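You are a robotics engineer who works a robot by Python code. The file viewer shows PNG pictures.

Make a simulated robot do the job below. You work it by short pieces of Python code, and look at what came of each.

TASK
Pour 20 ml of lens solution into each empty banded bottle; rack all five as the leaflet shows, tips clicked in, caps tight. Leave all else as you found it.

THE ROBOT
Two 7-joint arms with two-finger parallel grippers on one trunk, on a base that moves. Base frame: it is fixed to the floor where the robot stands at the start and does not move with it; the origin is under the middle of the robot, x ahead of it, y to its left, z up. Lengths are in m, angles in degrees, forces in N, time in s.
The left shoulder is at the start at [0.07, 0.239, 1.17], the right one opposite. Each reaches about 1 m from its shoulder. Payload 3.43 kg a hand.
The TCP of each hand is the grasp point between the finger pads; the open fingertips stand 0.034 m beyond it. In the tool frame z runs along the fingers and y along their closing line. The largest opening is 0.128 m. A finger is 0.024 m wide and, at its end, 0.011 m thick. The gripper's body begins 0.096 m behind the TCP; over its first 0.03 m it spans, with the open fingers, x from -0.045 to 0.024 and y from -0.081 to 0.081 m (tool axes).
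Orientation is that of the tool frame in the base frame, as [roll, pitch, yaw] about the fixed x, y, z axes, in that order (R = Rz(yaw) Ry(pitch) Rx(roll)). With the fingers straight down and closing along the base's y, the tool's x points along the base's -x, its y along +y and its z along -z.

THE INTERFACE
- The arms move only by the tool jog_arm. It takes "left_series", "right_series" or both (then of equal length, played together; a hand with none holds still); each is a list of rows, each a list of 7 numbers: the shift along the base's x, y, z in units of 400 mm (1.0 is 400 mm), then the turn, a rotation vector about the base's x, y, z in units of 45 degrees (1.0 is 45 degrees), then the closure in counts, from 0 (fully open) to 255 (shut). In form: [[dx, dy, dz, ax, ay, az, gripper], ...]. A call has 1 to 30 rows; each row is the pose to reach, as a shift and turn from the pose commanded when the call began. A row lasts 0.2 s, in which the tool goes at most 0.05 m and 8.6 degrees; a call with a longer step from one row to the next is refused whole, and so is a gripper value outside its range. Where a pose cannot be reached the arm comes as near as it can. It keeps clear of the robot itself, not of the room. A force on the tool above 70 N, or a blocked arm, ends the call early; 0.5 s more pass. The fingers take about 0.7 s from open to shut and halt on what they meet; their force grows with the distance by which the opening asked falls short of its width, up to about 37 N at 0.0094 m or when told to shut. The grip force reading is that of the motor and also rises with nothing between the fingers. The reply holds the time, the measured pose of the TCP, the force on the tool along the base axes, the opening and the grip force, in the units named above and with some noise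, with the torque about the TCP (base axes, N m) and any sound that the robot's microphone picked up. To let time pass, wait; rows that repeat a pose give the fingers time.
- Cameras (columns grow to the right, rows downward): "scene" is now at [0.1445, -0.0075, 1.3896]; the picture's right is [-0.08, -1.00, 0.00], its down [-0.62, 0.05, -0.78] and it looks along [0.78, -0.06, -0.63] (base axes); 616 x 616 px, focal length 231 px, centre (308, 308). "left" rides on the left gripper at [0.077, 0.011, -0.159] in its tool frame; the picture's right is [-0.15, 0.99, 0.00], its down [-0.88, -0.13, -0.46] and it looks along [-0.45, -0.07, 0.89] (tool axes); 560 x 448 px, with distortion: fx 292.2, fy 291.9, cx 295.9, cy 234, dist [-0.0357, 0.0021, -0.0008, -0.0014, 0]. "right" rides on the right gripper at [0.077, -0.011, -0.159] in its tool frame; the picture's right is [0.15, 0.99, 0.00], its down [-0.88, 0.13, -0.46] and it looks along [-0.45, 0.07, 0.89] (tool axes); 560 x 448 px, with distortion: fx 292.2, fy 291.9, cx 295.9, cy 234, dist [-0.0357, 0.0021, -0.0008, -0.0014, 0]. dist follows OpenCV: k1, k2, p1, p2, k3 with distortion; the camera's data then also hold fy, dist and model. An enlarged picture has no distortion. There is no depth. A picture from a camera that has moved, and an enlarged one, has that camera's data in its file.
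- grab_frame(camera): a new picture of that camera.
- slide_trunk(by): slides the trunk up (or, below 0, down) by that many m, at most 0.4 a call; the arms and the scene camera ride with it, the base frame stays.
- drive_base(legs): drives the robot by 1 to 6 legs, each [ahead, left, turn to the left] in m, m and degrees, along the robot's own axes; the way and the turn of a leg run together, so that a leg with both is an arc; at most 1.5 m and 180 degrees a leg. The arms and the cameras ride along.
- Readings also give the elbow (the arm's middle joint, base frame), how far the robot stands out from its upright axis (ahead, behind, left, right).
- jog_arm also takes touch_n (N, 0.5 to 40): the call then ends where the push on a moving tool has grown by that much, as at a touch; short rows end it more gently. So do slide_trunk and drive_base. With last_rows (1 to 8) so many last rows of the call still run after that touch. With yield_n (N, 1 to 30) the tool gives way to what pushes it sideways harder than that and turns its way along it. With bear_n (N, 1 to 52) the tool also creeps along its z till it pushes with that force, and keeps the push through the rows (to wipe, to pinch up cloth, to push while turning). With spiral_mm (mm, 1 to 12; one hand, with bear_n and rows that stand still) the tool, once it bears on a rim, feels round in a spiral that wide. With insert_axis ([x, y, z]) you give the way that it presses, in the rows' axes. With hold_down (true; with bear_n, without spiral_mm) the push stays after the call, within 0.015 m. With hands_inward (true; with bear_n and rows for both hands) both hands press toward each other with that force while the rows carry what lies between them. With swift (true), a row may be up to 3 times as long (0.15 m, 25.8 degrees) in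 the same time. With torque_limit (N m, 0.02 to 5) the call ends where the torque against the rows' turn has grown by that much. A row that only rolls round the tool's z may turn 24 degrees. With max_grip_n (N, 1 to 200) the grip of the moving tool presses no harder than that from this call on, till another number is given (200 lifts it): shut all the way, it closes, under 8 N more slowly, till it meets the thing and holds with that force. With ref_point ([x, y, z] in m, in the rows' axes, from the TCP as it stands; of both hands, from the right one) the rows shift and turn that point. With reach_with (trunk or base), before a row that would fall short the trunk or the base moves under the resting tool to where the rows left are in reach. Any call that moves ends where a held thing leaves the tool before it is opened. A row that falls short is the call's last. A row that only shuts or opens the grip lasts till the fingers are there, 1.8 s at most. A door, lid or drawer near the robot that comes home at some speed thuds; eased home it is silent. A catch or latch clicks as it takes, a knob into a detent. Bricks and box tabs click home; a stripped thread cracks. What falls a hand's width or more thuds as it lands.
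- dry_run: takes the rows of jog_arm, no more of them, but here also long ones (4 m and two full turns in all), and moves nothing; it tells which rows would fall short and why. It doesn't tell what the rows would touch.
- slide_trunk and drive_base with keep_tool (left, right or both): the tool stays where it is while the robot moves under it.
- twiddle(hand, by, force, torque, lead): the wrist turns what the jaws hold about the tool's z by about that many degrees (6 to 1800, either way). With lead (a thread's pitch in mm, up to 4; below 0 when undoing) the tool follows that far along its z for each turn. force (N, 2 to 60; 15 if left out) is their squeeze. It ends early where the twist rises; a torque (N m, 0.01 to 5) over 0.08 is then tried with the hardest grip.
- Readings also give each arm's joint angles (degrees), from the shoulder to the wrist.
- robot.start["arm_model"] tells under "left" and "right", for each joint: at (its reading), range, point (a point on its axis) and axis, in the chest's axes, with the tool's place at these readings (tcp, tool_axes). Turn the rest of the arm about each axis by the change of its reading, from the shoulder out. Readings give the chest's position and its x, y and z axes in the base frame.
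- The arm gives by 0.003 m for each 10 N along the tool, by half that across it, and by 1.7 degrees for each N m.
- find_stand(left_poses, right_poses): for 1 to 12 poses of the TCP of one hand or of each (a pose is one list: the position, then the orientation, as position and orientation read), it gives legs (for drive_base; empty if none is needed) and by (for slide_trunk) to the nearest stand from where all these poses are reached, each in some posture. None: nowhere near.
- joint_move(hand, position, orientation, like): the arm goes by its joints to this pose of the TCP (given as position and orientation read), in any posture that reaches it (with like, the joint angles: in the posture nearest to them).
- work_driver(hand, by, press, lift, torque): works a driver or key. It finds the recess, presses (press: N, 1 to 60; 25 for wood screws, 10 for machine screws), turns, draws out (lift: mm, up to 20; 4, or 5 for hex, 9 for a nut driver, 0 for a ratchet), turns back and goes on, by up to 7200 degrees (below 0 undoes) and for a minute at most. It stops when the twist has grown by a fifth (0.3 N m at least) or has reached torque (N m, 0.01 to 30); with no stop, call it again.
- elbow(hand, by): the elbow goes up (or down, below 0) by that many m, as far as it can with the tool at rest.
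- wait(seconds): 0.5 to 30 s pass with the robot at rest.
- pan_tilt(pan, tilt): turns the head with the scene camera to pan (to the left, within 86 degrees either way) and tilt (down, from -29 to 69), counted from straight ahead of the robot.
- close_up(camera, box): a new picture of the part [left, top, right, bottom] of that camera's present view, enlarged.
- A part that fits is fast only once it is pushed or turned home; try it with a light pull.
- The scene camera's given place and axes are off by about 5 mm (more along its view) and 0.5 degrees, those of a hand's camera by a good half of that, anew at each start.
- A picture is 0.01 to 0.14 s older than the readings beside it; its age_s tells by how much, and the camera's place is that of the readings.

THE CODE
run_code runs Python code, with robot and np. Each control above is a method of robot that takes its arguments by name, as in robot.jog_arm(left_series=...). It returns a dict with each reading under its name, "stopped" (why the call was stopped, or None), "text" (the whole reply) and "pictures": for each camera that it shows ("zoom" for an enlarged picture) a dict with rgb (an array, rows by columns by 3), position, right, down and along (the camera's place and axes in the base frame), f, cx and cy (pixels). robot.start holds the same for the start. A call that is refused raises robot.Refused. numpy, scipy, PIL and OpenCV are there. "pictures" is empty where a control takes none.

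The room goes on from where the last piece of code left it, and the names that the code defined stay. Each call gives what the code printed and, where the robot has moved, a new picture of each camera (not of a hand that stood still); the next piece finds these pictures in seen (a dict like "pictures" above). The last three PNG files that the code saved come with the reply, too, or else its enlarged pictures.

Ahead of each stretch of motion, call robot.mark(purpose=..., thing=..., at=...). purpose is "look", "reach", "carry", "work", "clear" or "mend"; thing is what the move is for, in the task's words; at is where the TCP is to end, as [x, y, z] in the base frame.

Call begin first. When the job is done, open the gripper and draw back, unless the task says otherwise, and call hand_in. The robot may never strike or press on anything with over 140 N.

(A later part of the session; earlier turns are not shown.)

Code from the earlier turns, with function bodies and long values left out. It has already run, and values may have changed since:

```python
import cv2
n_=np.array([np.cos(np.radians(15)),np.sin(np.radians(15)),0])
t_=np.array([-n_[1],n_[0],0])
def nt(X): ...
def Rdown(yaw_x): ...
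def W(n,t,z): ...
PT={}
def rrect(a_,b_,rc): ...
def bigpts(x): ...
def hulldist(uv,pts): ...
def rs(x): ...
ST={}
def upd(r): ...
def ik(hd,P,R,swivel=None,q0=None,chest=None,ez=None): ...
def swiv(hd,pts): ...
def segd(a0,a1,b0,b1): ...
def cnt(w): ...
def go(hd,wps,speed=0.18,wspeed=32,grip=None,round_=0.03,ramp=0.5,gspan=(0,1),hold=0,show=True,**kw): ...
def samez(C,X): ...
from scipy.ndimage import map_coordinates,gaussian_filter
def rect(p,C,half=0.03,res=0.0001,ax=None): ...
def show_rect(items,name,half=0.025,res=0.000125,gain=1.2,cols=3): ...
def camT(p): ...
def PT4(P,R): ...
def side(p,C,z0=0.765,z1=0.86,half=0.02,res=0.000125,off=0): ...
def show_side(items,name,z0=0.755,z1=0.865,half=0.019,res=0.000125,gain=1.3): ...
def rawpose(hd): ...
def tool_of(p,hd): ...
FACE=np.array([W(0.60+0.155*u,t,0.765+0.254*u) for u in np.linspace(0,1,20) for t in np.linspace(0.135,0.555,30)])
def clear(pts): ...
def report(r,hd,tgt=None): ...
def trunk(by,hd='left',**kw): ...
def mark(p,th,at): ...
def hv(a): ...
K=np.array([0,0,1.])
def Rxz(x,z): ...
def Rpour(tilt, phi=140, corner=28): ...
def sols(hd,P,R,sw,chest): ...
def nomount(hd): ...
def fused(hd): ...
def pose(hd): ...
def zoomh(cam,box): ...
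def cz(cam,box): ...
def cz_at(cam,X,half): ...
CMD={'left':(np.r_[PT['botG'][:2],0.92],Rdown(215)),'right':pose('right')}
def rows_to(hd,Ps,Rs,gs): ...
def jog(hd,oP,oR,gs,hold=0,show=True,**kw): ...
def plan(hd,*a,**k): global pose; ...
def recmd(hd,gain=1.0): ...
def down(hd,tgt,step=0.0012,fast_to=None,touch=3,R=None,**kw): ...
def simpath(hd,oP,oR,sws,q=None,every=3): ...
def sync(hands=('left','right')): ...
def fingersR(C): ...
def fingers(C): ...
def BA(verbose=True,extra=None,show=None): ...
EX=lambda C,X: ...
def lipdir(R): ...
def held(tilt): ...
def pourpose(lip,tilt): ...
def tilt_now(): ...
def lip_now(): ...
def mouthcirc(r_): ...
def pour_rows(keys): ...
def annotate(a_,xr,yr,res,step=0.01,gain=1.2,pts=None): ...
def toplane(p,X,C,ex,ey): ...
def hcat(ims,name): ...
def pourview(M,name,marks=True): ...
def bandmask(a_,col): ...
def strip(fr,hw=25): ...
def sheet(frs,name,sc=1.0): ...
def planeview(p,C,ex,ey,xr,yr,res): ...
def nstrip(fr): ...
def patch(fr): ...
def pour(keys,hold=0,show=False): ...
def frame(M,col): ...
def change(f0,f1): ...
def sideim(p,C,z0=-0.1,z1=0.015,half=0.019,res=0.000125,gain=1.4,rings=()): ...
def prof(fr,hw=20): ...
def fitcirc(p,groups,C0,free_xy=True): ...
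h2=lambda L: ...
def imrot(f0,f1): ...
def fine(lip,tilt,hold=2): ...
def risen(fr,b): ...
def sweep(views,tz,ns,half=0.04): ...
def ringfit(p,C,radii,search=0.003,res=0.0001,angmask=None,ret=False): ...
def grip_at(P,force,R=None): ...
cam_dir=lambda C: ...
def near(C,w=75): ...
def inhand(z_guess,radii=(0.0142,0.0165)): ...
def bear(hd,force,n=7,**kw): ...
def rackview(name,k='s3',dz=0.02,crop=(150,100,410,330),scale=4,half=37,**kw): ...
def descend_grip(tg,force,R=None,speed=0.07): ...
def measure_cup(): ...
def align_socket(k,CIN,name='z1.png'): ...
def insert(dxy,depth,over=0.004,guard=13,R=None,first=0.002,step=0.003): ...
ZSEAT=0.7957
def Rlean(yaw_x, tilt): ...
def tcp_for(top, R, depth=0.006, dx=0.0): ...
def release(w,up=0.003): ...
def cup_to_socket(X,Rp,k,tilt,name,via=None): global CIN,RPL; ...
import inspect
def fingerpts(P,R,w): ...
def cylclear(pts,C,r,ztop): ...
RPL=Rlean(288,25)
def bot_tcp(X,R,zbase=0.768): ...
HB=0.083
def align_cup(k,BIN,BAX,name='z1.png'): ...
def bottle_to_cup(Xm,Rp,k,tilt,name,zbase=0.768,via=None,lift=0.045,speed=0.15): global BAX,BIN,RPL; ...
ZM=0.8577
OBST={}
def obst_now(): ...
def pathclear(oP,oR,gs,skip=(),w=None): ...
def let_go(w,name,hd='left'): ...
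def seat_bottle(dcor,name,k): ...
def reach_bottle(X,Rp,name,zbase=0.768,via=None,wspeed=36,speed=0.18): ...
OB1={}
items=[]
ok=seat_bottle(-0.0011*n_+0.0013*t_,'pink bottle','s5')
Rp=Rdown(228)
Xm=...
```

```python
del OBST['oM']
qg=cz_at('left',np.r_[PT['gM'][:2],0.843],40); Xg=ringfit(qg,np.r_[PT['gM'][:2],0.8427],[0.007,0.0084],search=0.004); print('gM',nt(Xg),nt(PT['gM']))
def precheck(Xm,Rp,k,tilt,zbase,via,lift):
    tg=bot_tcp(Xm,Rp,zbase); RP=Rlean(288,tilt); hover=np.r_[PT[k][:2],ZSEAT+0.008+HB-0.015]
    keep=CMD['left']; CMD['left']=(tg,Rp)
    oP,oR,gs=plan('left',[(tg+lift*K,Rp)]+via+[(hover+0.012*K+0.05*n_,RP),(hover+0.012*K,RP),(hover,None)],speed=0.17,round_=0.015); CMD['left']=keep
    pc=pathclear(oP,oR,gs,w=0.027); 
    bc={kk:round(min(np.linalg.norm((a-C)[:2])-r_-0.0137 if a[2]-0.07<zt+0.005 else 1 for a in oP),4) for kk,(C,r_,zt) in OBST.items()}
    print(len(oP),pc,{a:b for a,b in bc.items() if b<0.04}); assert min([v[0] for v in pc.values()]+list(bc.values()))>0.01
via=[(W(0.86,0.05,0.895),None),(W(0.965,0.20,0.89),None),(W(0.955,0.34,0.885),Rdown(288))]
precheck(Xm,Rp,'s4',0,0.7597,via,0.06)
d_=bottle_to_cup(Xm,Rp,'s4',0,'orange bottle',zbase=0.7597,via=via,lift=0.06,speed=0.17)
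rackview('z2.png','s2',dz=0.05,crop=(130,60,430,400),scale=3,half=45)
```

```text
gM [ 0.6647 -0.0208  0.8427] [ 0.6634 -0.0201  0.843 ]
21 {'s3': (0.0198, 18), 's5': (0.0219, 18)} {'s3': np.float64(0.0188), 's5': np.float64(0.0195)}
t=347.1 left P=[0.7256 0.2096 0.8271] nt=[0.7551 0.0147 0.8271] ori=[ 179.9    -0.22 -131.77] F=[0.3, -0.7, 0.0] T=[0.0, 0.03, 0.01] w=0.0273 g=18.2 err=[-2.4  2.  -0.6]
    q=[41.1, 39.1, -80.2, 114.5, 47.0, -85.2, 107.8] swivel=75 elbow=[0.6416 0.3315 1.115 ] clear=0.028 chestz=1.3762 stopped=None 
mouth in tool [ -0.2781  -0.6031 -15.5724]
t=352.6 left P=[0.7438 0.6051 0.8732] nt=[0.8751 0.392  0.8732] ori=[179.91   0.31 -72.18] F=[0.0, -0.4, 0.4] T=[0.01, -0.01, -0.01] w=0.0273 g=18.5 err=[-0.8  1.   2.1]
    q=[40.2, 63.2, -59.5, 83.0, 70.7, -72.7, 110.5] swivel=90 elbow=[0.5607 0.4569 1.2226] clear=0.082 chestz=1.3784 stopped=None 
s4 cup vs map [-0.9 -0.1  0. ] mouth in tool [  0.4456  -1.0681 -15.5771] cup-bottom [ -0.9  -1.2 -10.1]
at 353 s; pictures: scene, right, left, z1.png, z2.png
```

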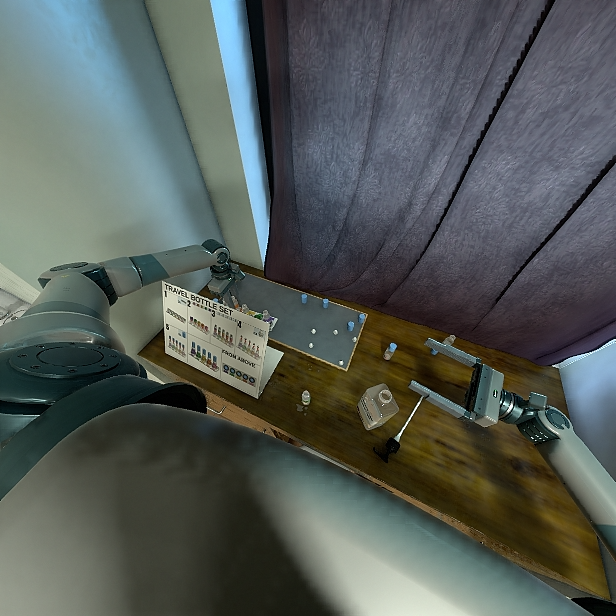

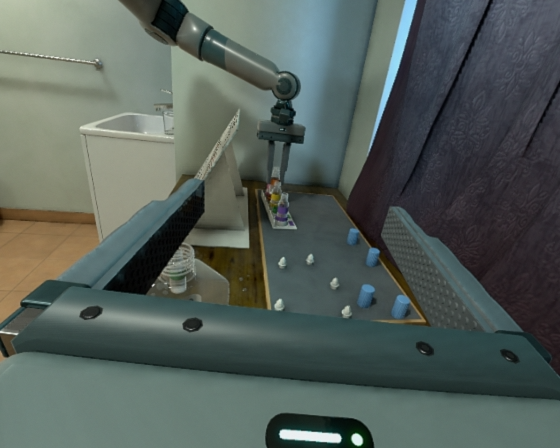

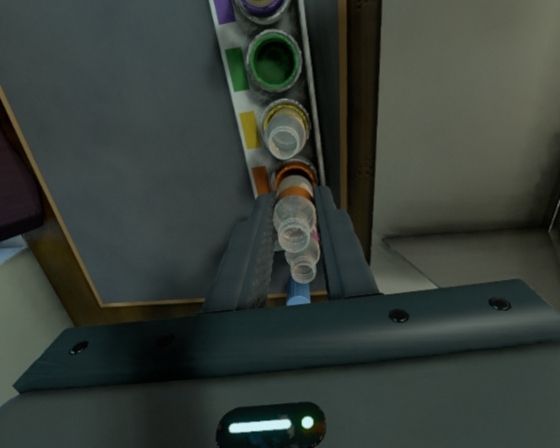

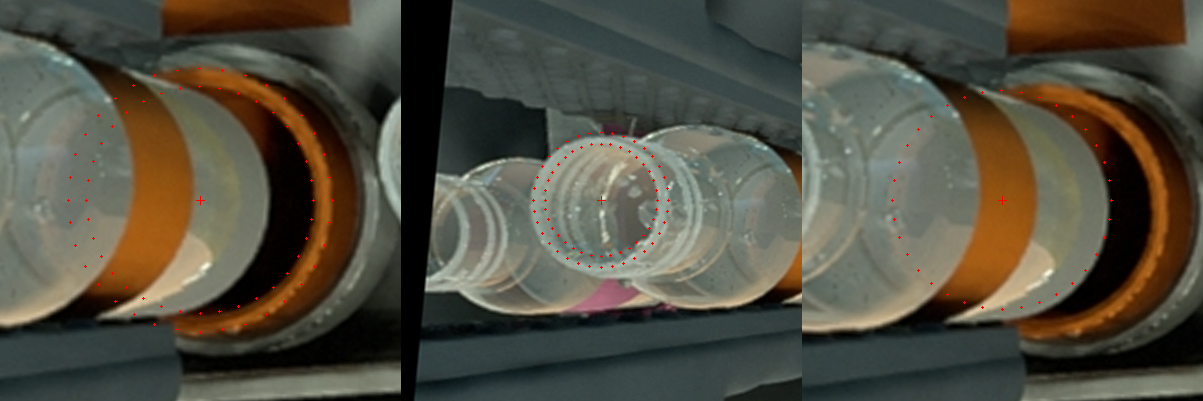

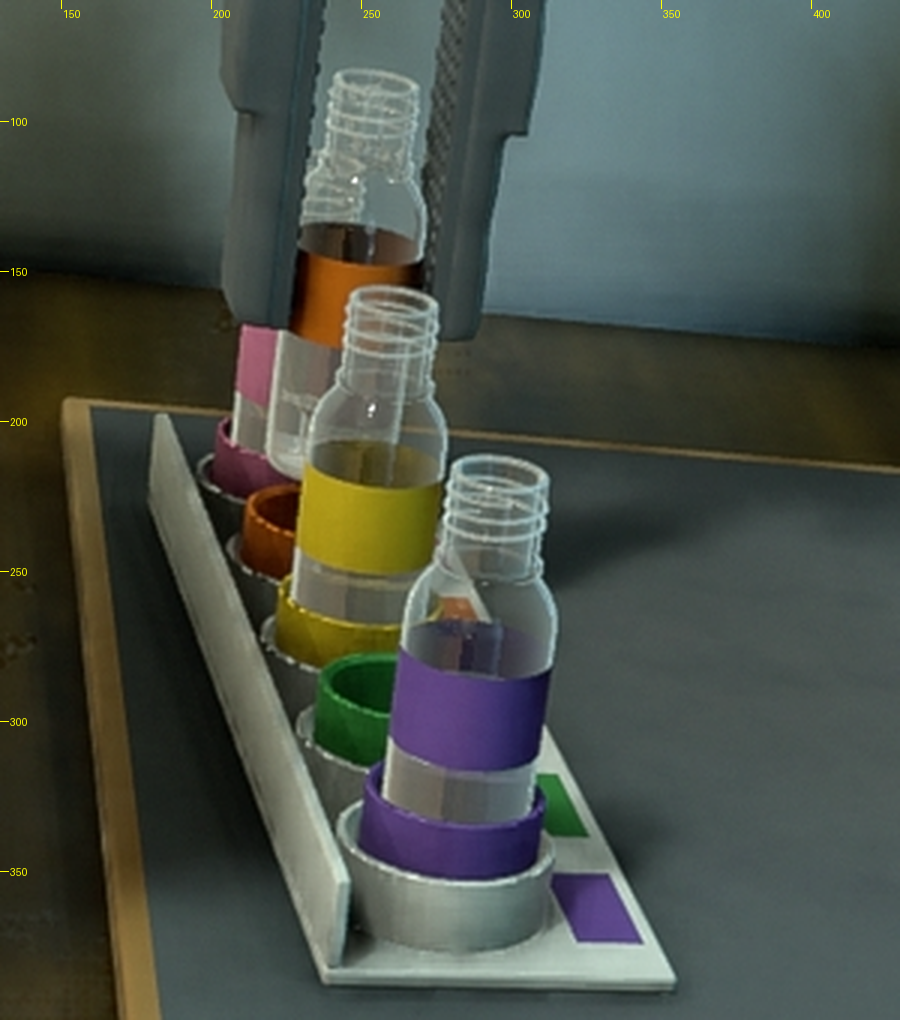

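```python
ok=seat_bottle(-0.0004*n_-0.0014*t_,'orange bottle','s4')
Rp=Rdown(228); PT['gM']=Xg-0.0004*n_; OBST['gM']=(PT['gM'],0.0137,0.843)
for sw in (65,75,85):
    q,e,pts=ik('left',bot_tcp(PT['gM'],Rp,0.7597),Rp,sw); print(sw,q.round(0),clear(pts))
if ok:
    let_go(0.046,'orange bottle')
    rackview('z2.png','s2',dz=0.05,crop=(130,60,430,400),scale=3,half=45)
    Xm=reach_bottle(PT['gM'],Rp,'green bottle',zbase=0.7597,via=[(W(0.91,0.22,0.925),None),(W(0.84,0.02,0.92),None)])
```

```text
t=355.2 left P=[0.7433 0.6038 0.8437] nt=[0.8742 0.3908 0.8437] ori=[-179.95   -0.18  -72.17] F=[0.3, -0.1, 0.4] T=[-0.02, -0.01, 0.03] w=0.0273 g=17.7 err=[-0.6  0.3  4. ]
    q=[38.1, 61.3, -59.6, 79.5, 70.1, -69.5, 108.9] swivel=91 elbow=[0.5623 0.4493 1.2074] clear=0.056 chestz=1.3783 stopped=stopped in row 10 (left hand): the force on the tool changed by as much as was asked; the commanded pose now lies on the row's line, as far along as the tool got ["stopped in row 10 (left hand): the force on the tool changed by as much as was asked; the commanded pose now lies on the row's line, as far along as the tool got"]
   went down 29.5 of 31.1
mouth [0.8748 0.3912 0.8593]
65 [ 32.  36. -80. 124.  37. -93. 116.] 0.077
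75 [ 41.  36. -92. 124.  40. -87. 123.] 0.069
85 [  51.   35. -104.  124.   43.  -81.  131.] 0.065
22 {'gM': (0.0113, 22), 's1': (0.029, 6), 's3': (0.0188, 3), 's5': (0.0271, 0), 's4': (0.0087, 0)}
t=361.4 left P=[0.6494 0.1511 0.8563] nt=[ 0.6663 -0.0221  0.8563] ori=[-179.91    0.17 -131.9 ] F=[-0.6, 0.8, 0.3] T=[0.01, -0.01, 0.02] w=0.0503 g=0.0 err=[ 2.3 -0.8 -1.4]
    q=[37.6, 36.7, -84.0, 128.1, 40.8, -94.2, 121.1] swivel=69 elbow=[0.6298 0.3144 1.0944] clear=0.081 chestz=1.3787 stopped=None 
[-0.6  0.1  0. ]
at 361 s; pictures: scene, right, left, z2.png, z1.png
```

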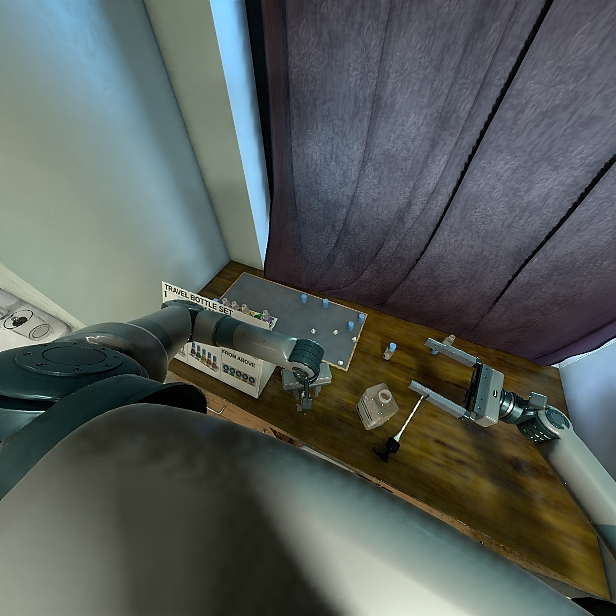

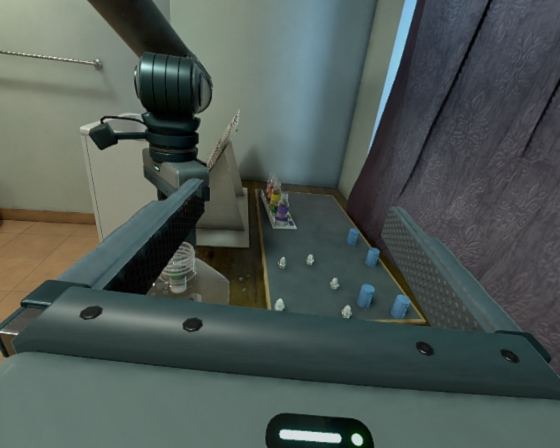

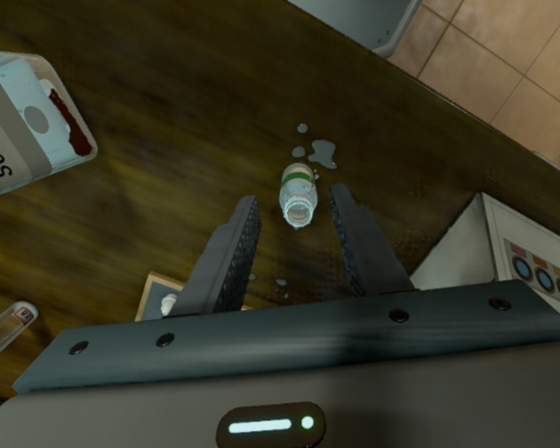

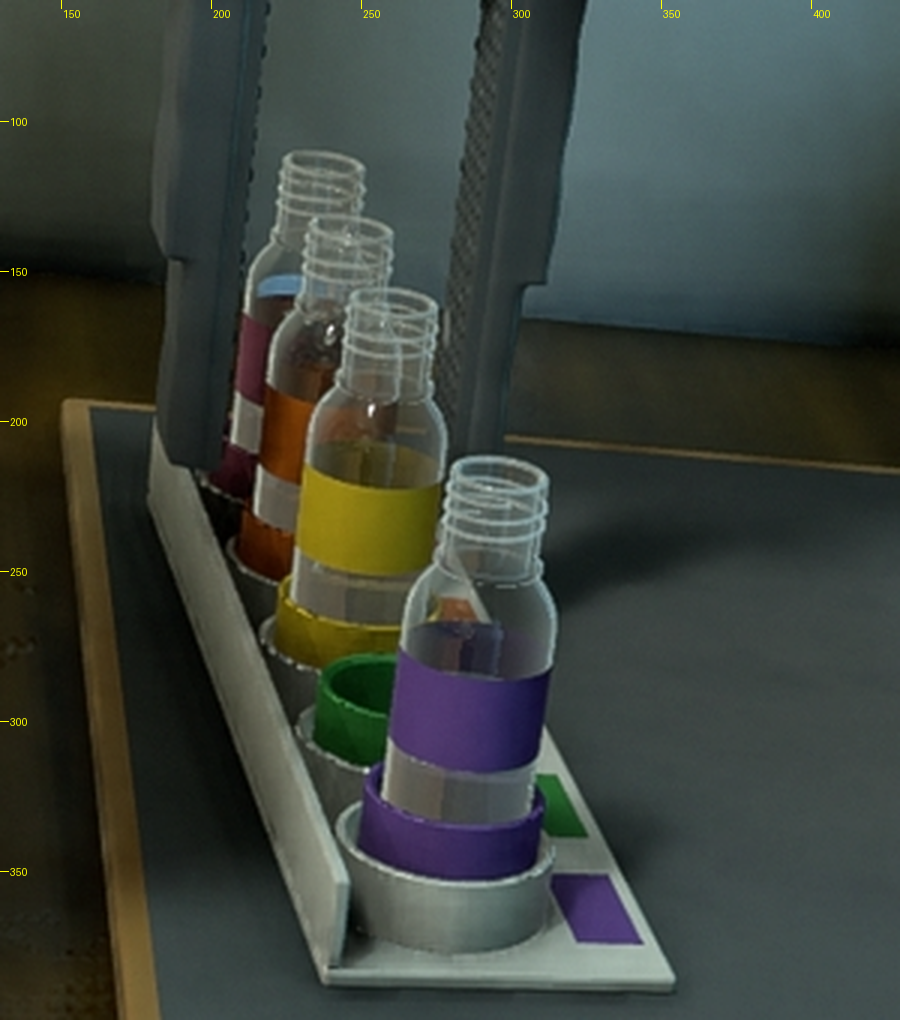

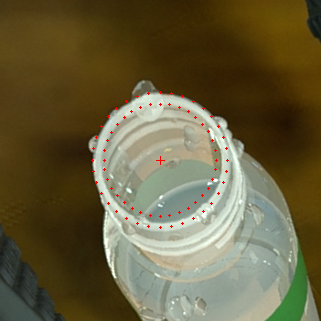

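```python
del OBST['gM']
via=[(W(0.83,0.01,0.90),None),(W(0.965,0.17,0.89),None),(W(0.96,0.27,0.885),Rdown(288))]
precheck(Xm,Rp,'s2',0,0.7597,via,0.065)
d_=bottle_to_cup(Xm,Rp,'s2',0,'green bottle',zbase=0.7597,via=via,lift=0.065,speed=0.17)
rackview('z2.png','s2',dz=0.05,crop=(130,60,430,400),scale=3,half=45)
```

```text
22 {'s1': (0.0192, 19), 's3': (0.0206, 19)} {'s1': np.float64(0.0182), 's3': np.float64(0.0181)}
t=364.1 left P=[0.6458 0.155  0.828 ] nt=[ 0.664  -0.0174  0.828 ] ori=[ 179.83    0.06 -131.82] F=[0.2, -1.4, 0.7] T=[0.01, 0.03, 0.01] w=0.0272 g=17.4 err=[-0.6  3.2  0.3]
    q=[35.5, 36.9, -84.8, 124.7, 38.4, -90.9, 119.2] swivel=69 elbow=[0.6182 0.3157 1.0869] clear=0.077 chestz=1.3788 stopped=None 
mouth in tool [  0.6986  -0.0721 -14.6956]
t=369.8 left P=[0.7716 0.5165 0.8748] nt=[0.879  0.2991 0.8748] ori=[-179.93   -0.14  -72.14] F=[0.0, 0.2, -0.6] T=[-0.01, -0.02, 0.02] w=0.0272 g=17.7 err=[-2.8 -2.   2.8]
    q=[39.5, 58.4, -58.5, 92.0, 65.0, -77.4, 122.8] swivel=85 elbow=[0.5764 0.4365 1.1977] clear=0.077 chestz=1.378 stopped=None 
s2 cup vs map [-2.3  2.   0. ] mouth in tool [  1.5425  -0.9312 -14.6924] cup-bottom [ -0.4   4.3 -10.8]
at 370 s; pictures: scene, right, left, z1.png, z2.png
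```

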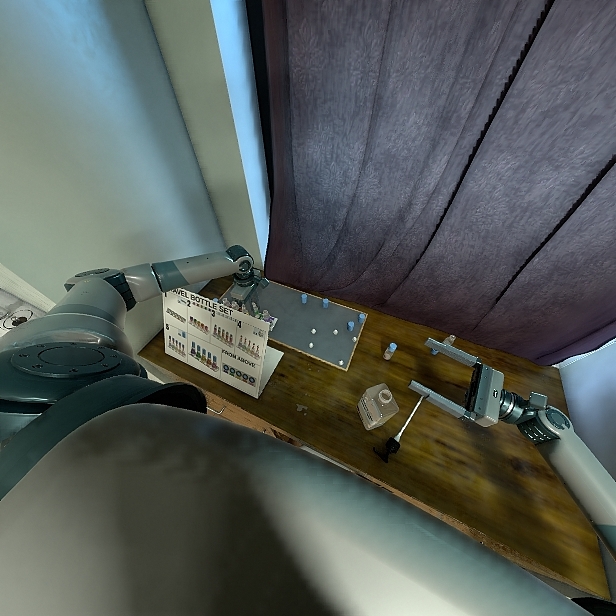

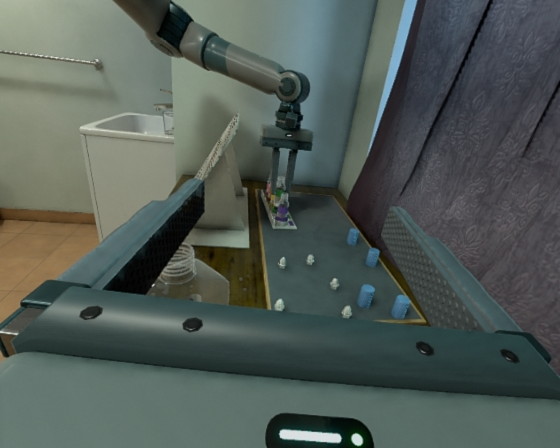

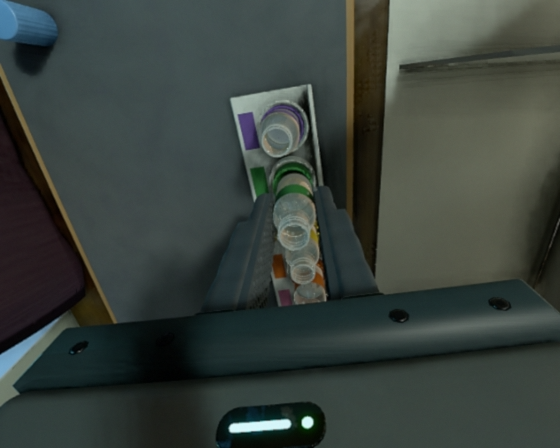

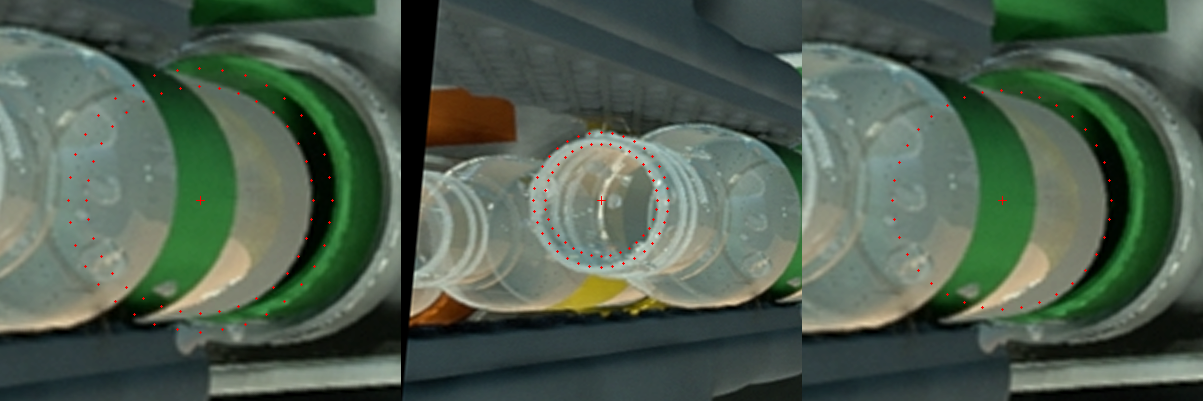

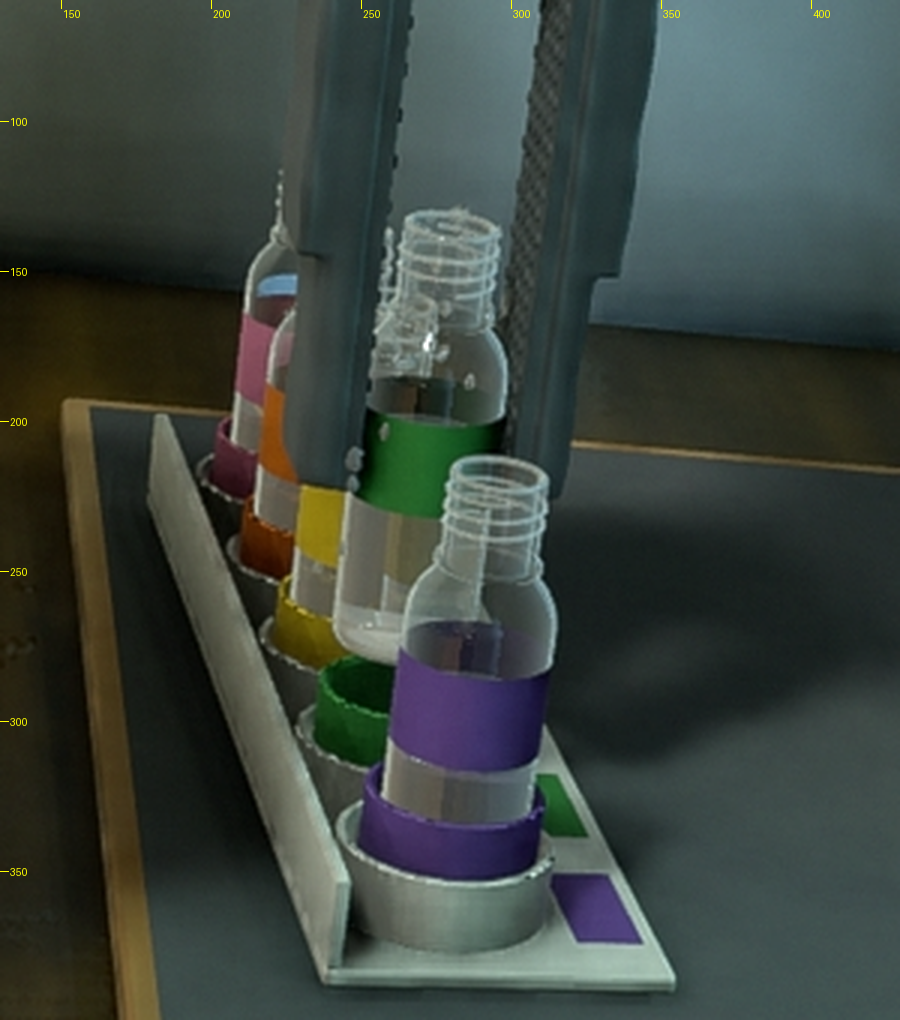

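```python
q=cz('left',[180,70,410,270]); P,R=pose('left'); C=np.r_[PT['s2'][:2],ZSEAT]-0.0006*n_-0.0004*t_
a0=np.arctan2(-(q['position']-C)@n_,-(q['position']-C)@t_)
Ek=ringfit(q,C,[0.0142,0.0165],search=0.0008,angmask=lambda th:np.cos(th-a0)>np.cos(np.radians(75)))
B=P+R@np.array([0.001,-0.0003,-0.0147])-HB*(R@BAX)
print((nt(Ek)-nt(C))*1000,nt(Ek-B)*1000)
show_rect([(q,Ek,[0.0142,0.0165]),(q,B+0.002*K,[0.0137])],'z1.png',half=0.025,res=0.0001,gain=1.6)
```

```text
[-0.2 -0.2  0. ] [  1.8   1.2 -10.8]
at 370 s; pictures: z1.png
```

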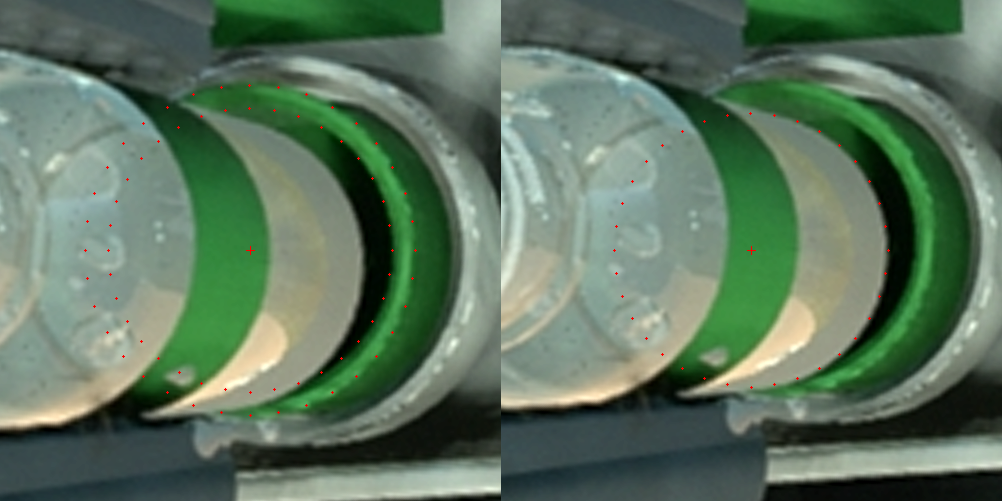

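```python
ok=seat_bottle(0.0018*n_+0.0011*t_,'green bottle','s2')
ims=[]
for k in ['tipA','tipB','tipC','tipD','tipE']:
    qr=cz_at('right',np.r_[PT[k][:2],0.78],37); OB1[k+'r']=qr
    ims.append(sideim(qr,np.r_[PT[k][:2],0.768],z0=-0.01,z1=0.03,half=0.014,res=0.0001,gain=1.2))
print(type(ims[0]))
hcat(ims,'z1.png') if 'name' in inspect.signature(hcat).parameters else hcat(ims).save('z1.png')
```

```text
t=372.2 left P=[0.7747 0.5192 0.8431] nt=[0.8826 0.301  0.8431] ori=[180.    -0.13 -72.19] F=[-0.9, 0.2, 0.5] T=[-0.01, 0.01, 0.03] w=0.0272 g=17.6 err=[1.  0.8 2.7]
    q=[38.1, 56.1, -58.8, 87.6, 63.7, -74.9, 120.8] swivel=85 elbow=[0.5805 0.4262 1.1824] clear=0.053 chestz=1.3779 stopped=stopped in row 10 (left hand): the force on the tool changed by as much as was asked; the commanded pose now lies on the row's line, as far along as the tool got ["stopped in row 10 (left hand): the force on the tool changed by as much as was asked; the commanded pose now lies on the row's line, as far along as the tool got"]
   went down 31.6 of 31.8
mouth [0.8827 0.3003 0.8578]
<class 'PIL.Image.Image'>
at 372 s; pictures: scene, right, left, z1.png
```

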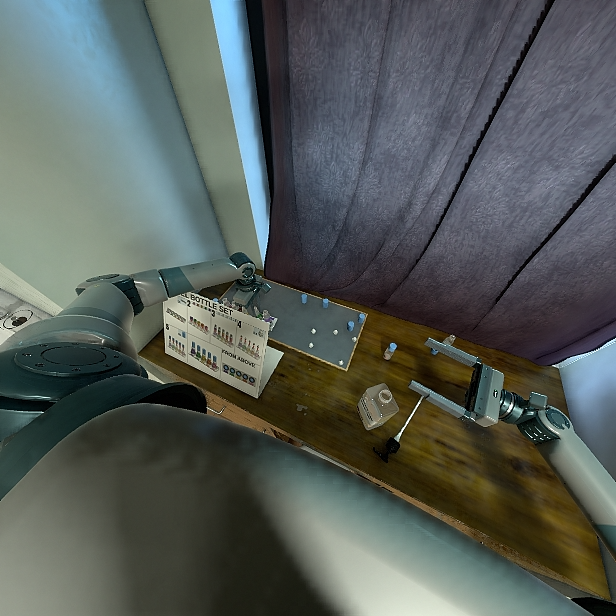

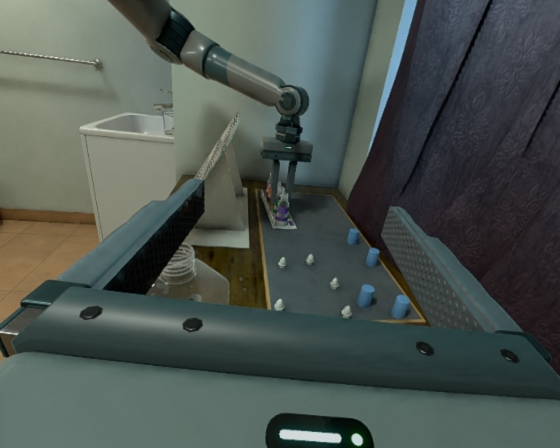

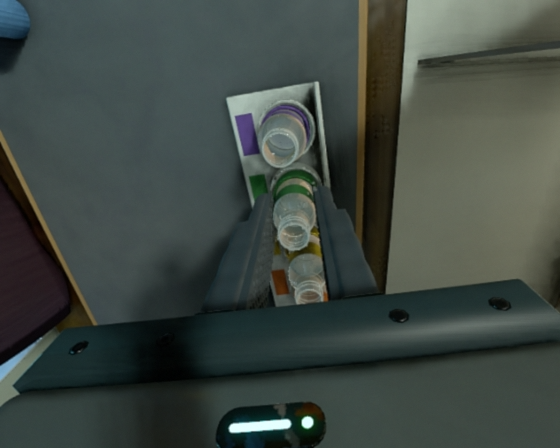

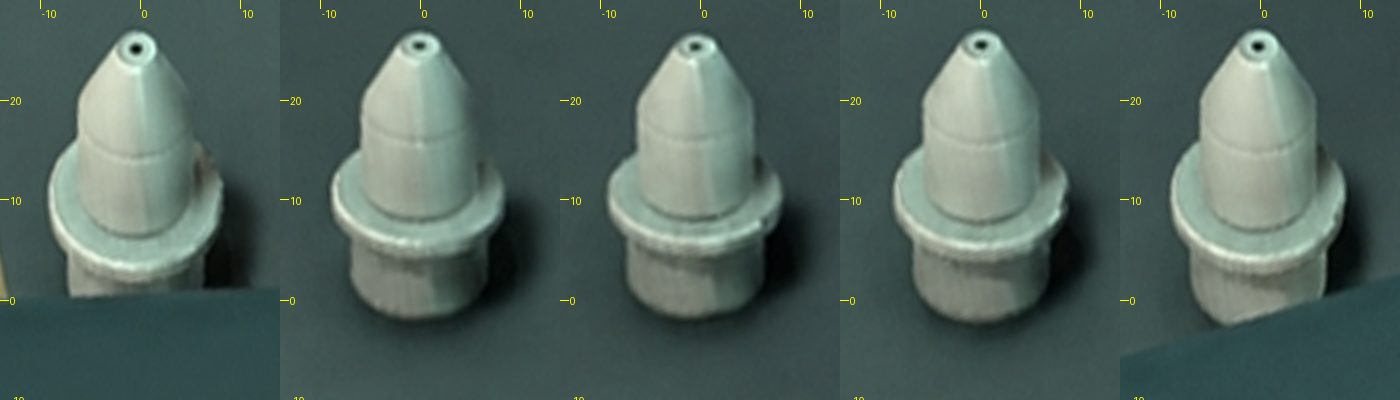

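```python
RT=Rdown(255)
for k in ['tipA','tipB','tipC','tipD','tipE']:
    out=[]
    for sw in (65,75,85,95,105):
        q,e,pts=ik('left',np.r_[PT[k][:2],0.8125],RT,sw); out.append((sw,clear(pts),int(q[6]),round(float(e),1)))
    print(k,out)
for k in ['cap1','cap2','cap3','cap4','cap5']:
    out=[]
    for sw in (65,75,85,95,105):
        q,e,pts=ik('left',np.r_[PT[k][:2],0.822],Rdown(230),sw); out.append((sw,clear(pts),int(q[6]),int(q[3]),round(float(e),1)))
    print(k,out)
print(nt(FACE.min(0)),FACE.shape, np.array([nt(f) for f in FACE]).min(0),np.array([nt(f) for f in FACE]).max(0))
```

```text
tipA [(65, 0.009, 128, 0.0), (75, 0.029, 133, 0.0), (85, 0.054, 138, 0.0), (95, 0.081, 142, 0.0), (105, 0.106, 146, 0.0)]
tipB [(65, -0.0, 113, 0.0), (75, 0.017, 118, 0.0), (85, 0.035, 123, 0.0), (95, 0.051, 127, 0.0), (105, 0.065, 131, 0.0)]
tipC [(65, 0.012, 104, 0.0), (75, 0.034, 109, 0.0), (85, 0.057, 113, 0.0), (95, 0.078, 116, 0.0), (105, 0.096, 119, 0.0)]
tipD [(65, 0.027, 108, 0.0), (75, 0.051, 112, 0.0), (85, 0.076, 115, 0.0), (95, 0.099, 118, 0.0), (105, 0.12, 120, 0.0)]
tipE [(65, 0.037, 113, 0.0), (75, 0.062, 117, 0.0), (85, 0.088, 120, 0.0), (95, 0.114, 122, 0.0), (105, 0.139, 123, 0.0)]
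cap1 [(65, 0.073, 50, 41, 0.0), (75, 0.087, 52, 41, 0.0), (85, 0.101, 53, 41, 0.0), (95, 0.116, 54, 41, 0.0), (105, 0.13, 54, 41, 0.0)]
cap2 [(65, 0.08, 56, 37, 0.0), (75, 0.094, 58, 37, 0.0), (85, 0.108, 59, 37, 0.0), (95, 0.123, 60, 37, 0.0), (105, 0.136, 60, 37, 0.0)]
cap3 [(65, 0.053, 80, 58, 0.0), (75, 0.075, 82, 58, 0.0), (85, 0.1, 85, 58, 0.0), (95, 0.123, 86, 58, 0.0), (105, 0.145, 87, 58, 0.0)]
cap4 [(65, 0.115, 67, 30, 0.0), (75, 0.123, 68, 30, 0.0), (85, 0.133, 69, 30, 0.0), (95, 0.143, 70, 30, 0.0), (105, 0.155, 70, 30, 0.0)]
cap5 [(65, 0.025, 20, 52, 0.0), (75, 0.032, 23, 52, 0.0), (85, 0.039, 25, 52, 0.0), (95, 0.047, 26, 52, 0.0), (105, 0.054, 27, 52, 0.0)]
[0.495  0.1631 0.765 ] (600, 3) [0.6   0.135 0.765] [0.755 0.555 1.019]
at 372 s; pictures: none, as the robot has not moved
```

```python
ZF=0.778; ZTG=0.8127
def flangefit(q,C,search=0.003,span=100):
    a0=np.arctan2(-(q['position']-C)@n_,-(q['position']-C)@t_)
    return ringfit(q,C,[0.0084],search=search,angmask=lambda th:np.cos(th-a0)>np.cos(np.radians(span)))
def reach_tip(k,via=None,up=0.062,speed=0.18):
    C=np.r_[PT[k][:2],ZF]; tg=np.r_[C[:2],ZTG]; hov=tg+0.018*K; P=CMD['left'][0]
    wps=[(P+up*K,CMD['left'][1])]+(via or [])+[(hov+0.035*K,RT),(hov,RT)]
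    oP,oR,gs=plan('left',wps,speed=speed,wspeed=36,grip=cnt(0.028),gspan=(0.35,0.8),round_=0.018)
    pc=pathclear(list(oP),list(oR),list(gs),skip=(k,)); print(len(oP),pc)
    assert min([v[0] for v in pc.values()]+[1])>0.004
    mark('reach','tip',tg)
    r=jog('left',oP,oR,gs,hold=2); recmd('left',0.8)
    q=cz('left',[245,150,345,230]); Xf=flangefit(q,C,0.004); print('flange vs map',(nt(Xf)-nt(C))*1000)
    show_rect([(q,Xf,[0.0084,0.0056]),(q,Xf+0.0145*K,[0.002])],'z1.png',half=0.016,res=0.00008,gain=1.0); return Xf
let_go(0.046,'green bottle')
rackview('z2.png','s2',dz=0.05,crop=(130,60,430,400),scale=3,half=45)
Xf=reach_tip('tipC',via=[(W(0.905,0.19,0.91),None)])
```

```text
13 {'s1': (0.0161, 4), 's3': (0.0245, 1), 's2': (0.0092, 0)}
t=377.1 left P=[0.8777 0.2998 0.8317] nt=[0.9254 0.0624 0.8317] ori=[ 179.94    0.03 -105.02] F=[-1.0, -0.8, -0.1] T=[0.02, -0.02, 0.0] w=0.0282 g=0.1 err=[0.3 1.4 1. ]
    q=[46.3, 33.6, -68.4, 86.8, 54.9, -82.9, 109.1] swivel=71 elbow=[0.6823 0.2976 1.1289] clear=0.037 chestz=1.3774 stopped=None 
flange vs map [ 0.7 -0.2  0. ]
at 377 s; pictures: scene, right, left, z2.png, z1.png
```

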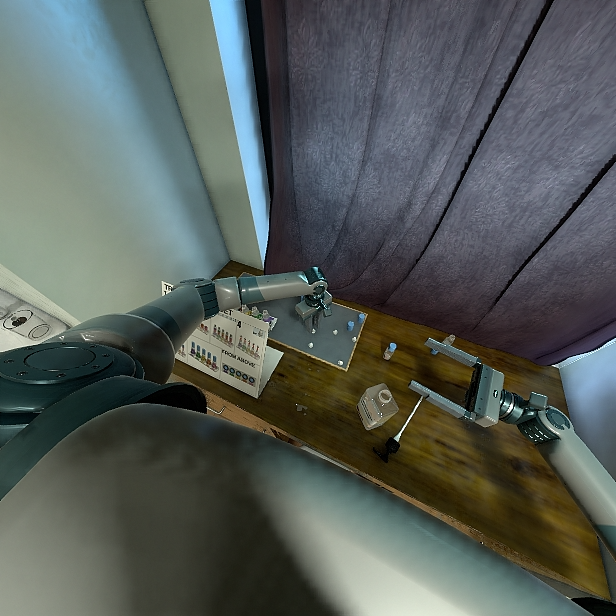

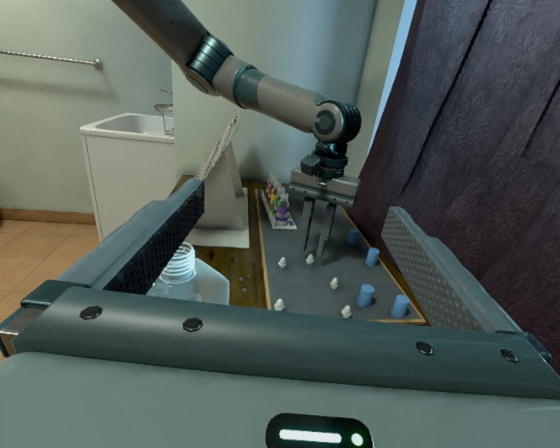

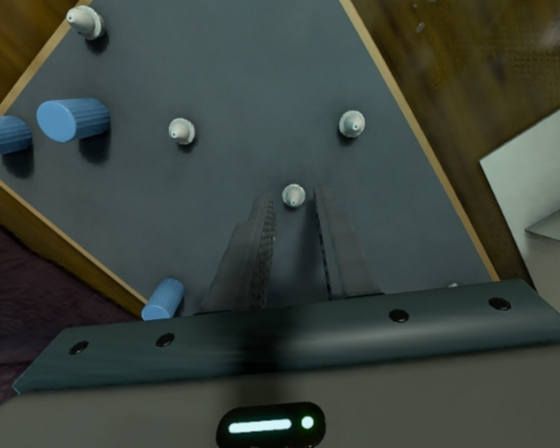

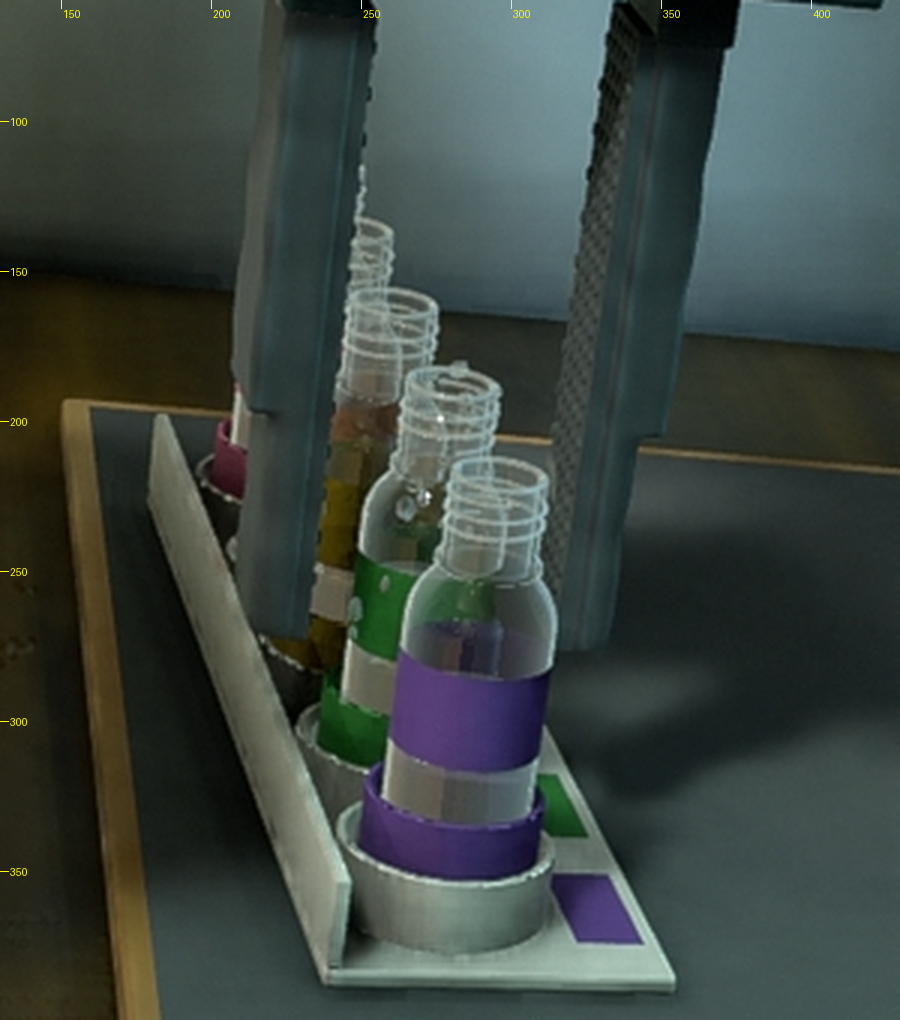

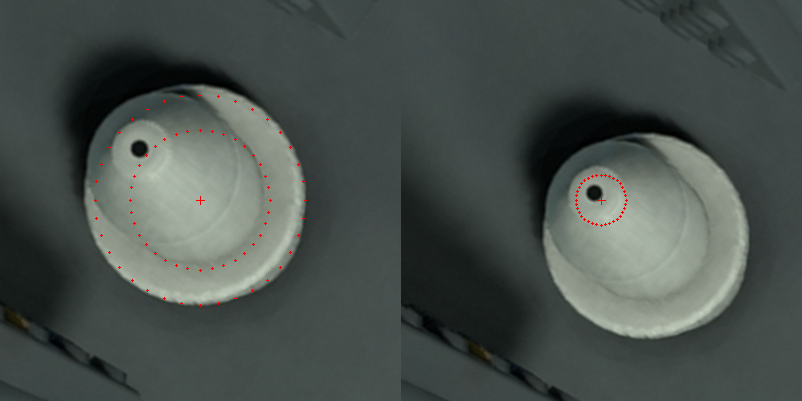

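```python
def dotfit(q,C,search=0.003,res=0.00005):
    A=rect(q,C,search+0.002,res).astype(np.float32).mean(2); 
    s=gaussian_filter(A,0.0012/res)-gaussian_filter(A,0.0004/res); c=(search+0.002)/res
    yy,xx=np.mgrid[:A.shape[0],:A.shape[1]]; s=s*(np.hypot(xx-c,yy-c)<search/res)
    ring=np.zeros_like(A)
    mn=np.full(A.shape,1e9,np.float32); G=gaussian_filter(A,0.0002/res)
    for th in np.linspace(0,2*np.pi,12,endpoint=False): mn=np.minimum(mn,cv2.remap(G,(xx+0.0014/res*np.cos(th)).astype(np.float32),(yy+0.0014/res*np.sin(th)).astype(np.float32),cv2.INTER_LINEAR))
    s=gaussian_filter(mn-gaussian_filter(A,0.0003/res),2)*(np.hypot(xx-c,yy-c)<search/res)
    y,x=np.unravel_index(s.argmax(),s.shape); return np.array(C)-t_*(x-c)*res-n_*(y-c)*res
ZT=0.7925
q=cz('left',[245,150,345,230]); Xd=dotfit(q,np.r_[Xf[:2],ZT]); print((nt(Xd)-nt(Xf))*1000)
def grip_tip(Xd,z=0.8132):
    global TIN
    tg=np.r_[Xd[:2],z]
    r=descend_grip(tg,25,R=RT,speed=0.05); recmd('left',0.5)
    P,R=pose('left'); q=cz('left',[250,175,340,247]); D=dotfit(q,np.r_[P[:2],ZT]); TIN=R.T@(D-P); print('nozzle in tool',TIN*1000,'width',ST['left_gripper_width'])
    return q,D
q,D=grip_tip(Xd); del OBST['tipC']
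show_rect([(q,D,[0.0022]),(q,D-0.0145*K,[0.0087])],'z1.png',half=0.016,res=0.00008,gain=1.2)
qr=cz_at('right',np.r_[D[:2],0.785],37); sideim(qr,np.r_[D[:2],0.768],z0=-0.01,z1=0.04,half=0.025,res=0.00008,gain=1.3).save('z2.png')
```

```text
[ 0.5  0.5 14.5]
t=379.5 left P=[0.8783 0.2993 0.8133] nt=[0.9258 0.0618 0.8133] ori=[ 179.84    0.04 -105.09] F=[0.1, 0.8, 0.9] T=[0.03, 0.01, 0.0] w=0.0103 g=22.7 err=[-0.2  0.3  0.1]
    q=[45.4, 32.5, -68.6, 84.0, 54.0, -81.1, 107.9] swivel=71 elbow=[0.6809 0.2904 1.1216] clear=0.026 chestz=1.3774 stopped=None 
nozzle in tool [ 0.4295 -0.2416 20.754 ] width 0.0103
at 380 s; pictures: scene, left, z1.png, z2.png
```

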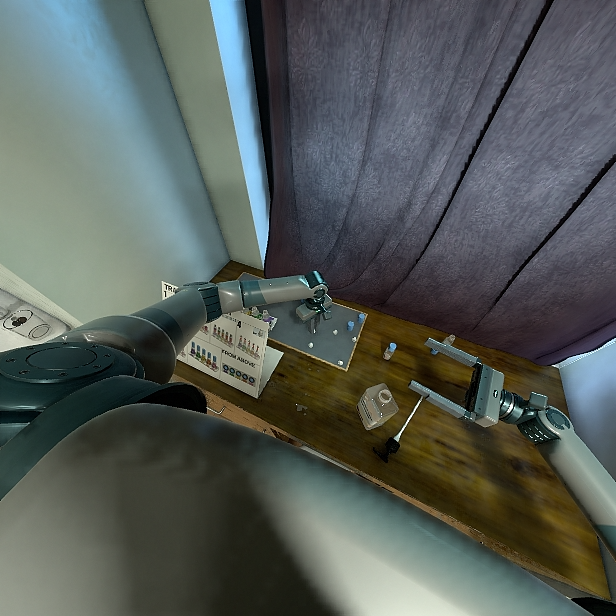

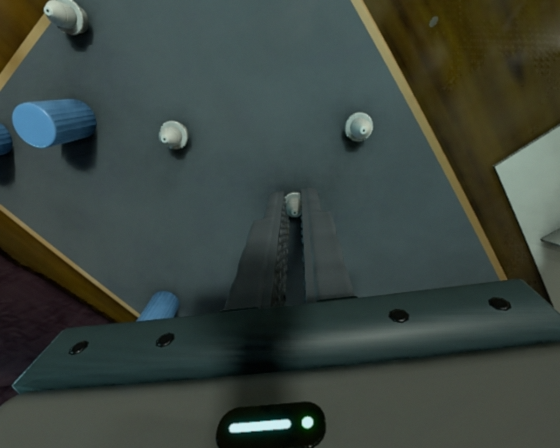

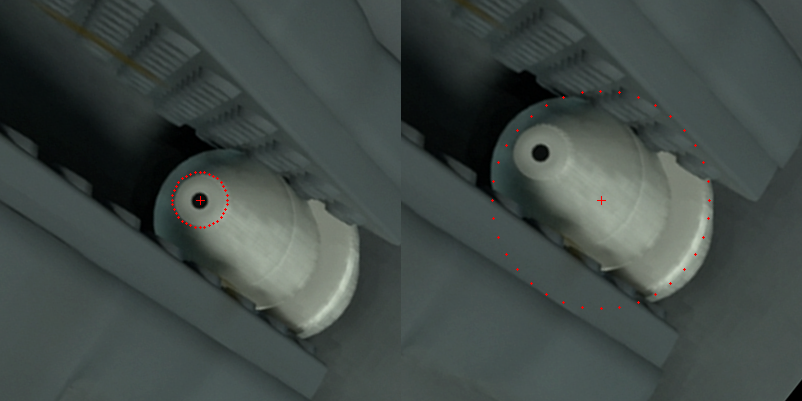

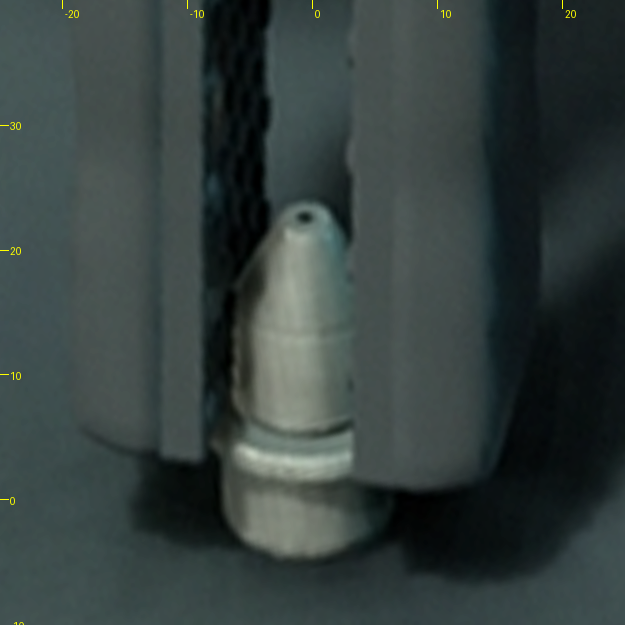

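```python
HT=0.0245
MO={k:np.r_[OBST[k][0][:2],ZM] for k in ['s1','s2','s3','s4','s5']}
def align_mouth(k,name='z1.png',search=0.0025):
    q=cz('left',[250,160,340,232]); P,R=pose('left'); C=MO[k]
    a0=np.arctan2(-(q['position']-C)@n_,-(q['position']-C)@t_)
    D=dotfit(q,P+R@TIN,search=0.002); B=D+HT*R[:,2]
    E=ringfit(q,C,[0.0072,0.0086],search=search,angmask=lambda th:np.cos(th-a0)>np.cos(np.radians(75)))
    d_=E-B; print(k,'mouth vs map',(nt(E)-nt(C))*1000,'nozzle in tool',R.T@(D-P)*1000,'mouth-plug',nt(d_)*1000)
    show_rect([(q,E,[0.0072,0.0086]),(q,B+0.0007*K,[0.0068]),(q,B+0.01*K,[0.0087])],name,half=0.016,res=0.00008,gain=1.3); return d_
def carry_tip(k,via=None,speed=0.19):
    P=CMD['left'][0]; hover=MO[k]+(0.0045+HT)*K-RT@TIN
    wps=[(P+0.04*K,RT)]+(via or [])+[(hover+0.025*K+0.03*n_-0.015*t_,RT),(hover+0.02*K,RT),(hover,RT)]
    oP,oR,gs=plan('left',wps,speed=speed,round_=0.018)
    pc=pathclear([p-0.011*K for p in oP],oR,gs,w=0.011,skip=(k,)); print(len(oP),pc); assert min([v[0] for v in pc.values()]+[1])>0.006
    mark('carry','tip',hover-0.013*K)
    r=jog('left',oP,oR,gs,hold=2); recmd('left',0.8)
    return align_mouth(k)
d_=carry_tip('s5',via=[(W(0.94,0.2,0.92),None)])
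qr=rackview('z2.png','s5',dz=0.07,crop=(200,140,360,300),scale=5,half=37)
```

```text
15 {'s1': (0.0236, 7), 's3': (0.0264, 9), 's4': (0.0167, 14), 's2': (0.0241, 8)}
t=383.8 left P=[0.7307 0.6483 0.9078] nt=[0.8736 0.4371 0.9078] ori=[-179.77    0.11 -105.08] F=[0.7, -0.5, -0.8] T=[0.0, 0.02, 0.01] w=0.0103 g=22.2 err=[-0.2 -1.5  0.3]
    q=[42.0, 67.2, -58.6, 80.9, 75.0, -73.5, 71.6] swivel=92 elbow=[0.5482 0.4714 1.247 ] clear=0.111 chestz=1.378 stopped=None 
s5 mouth vs map [2.4 1.9 0. ] nozzle in tool [ 0.4728 -0.2666 20.754 ] mouth-plug [ 2.8  3.3 -4.8]
at 384 s; pictures: scene, right, left, z1.png, z2.png
```

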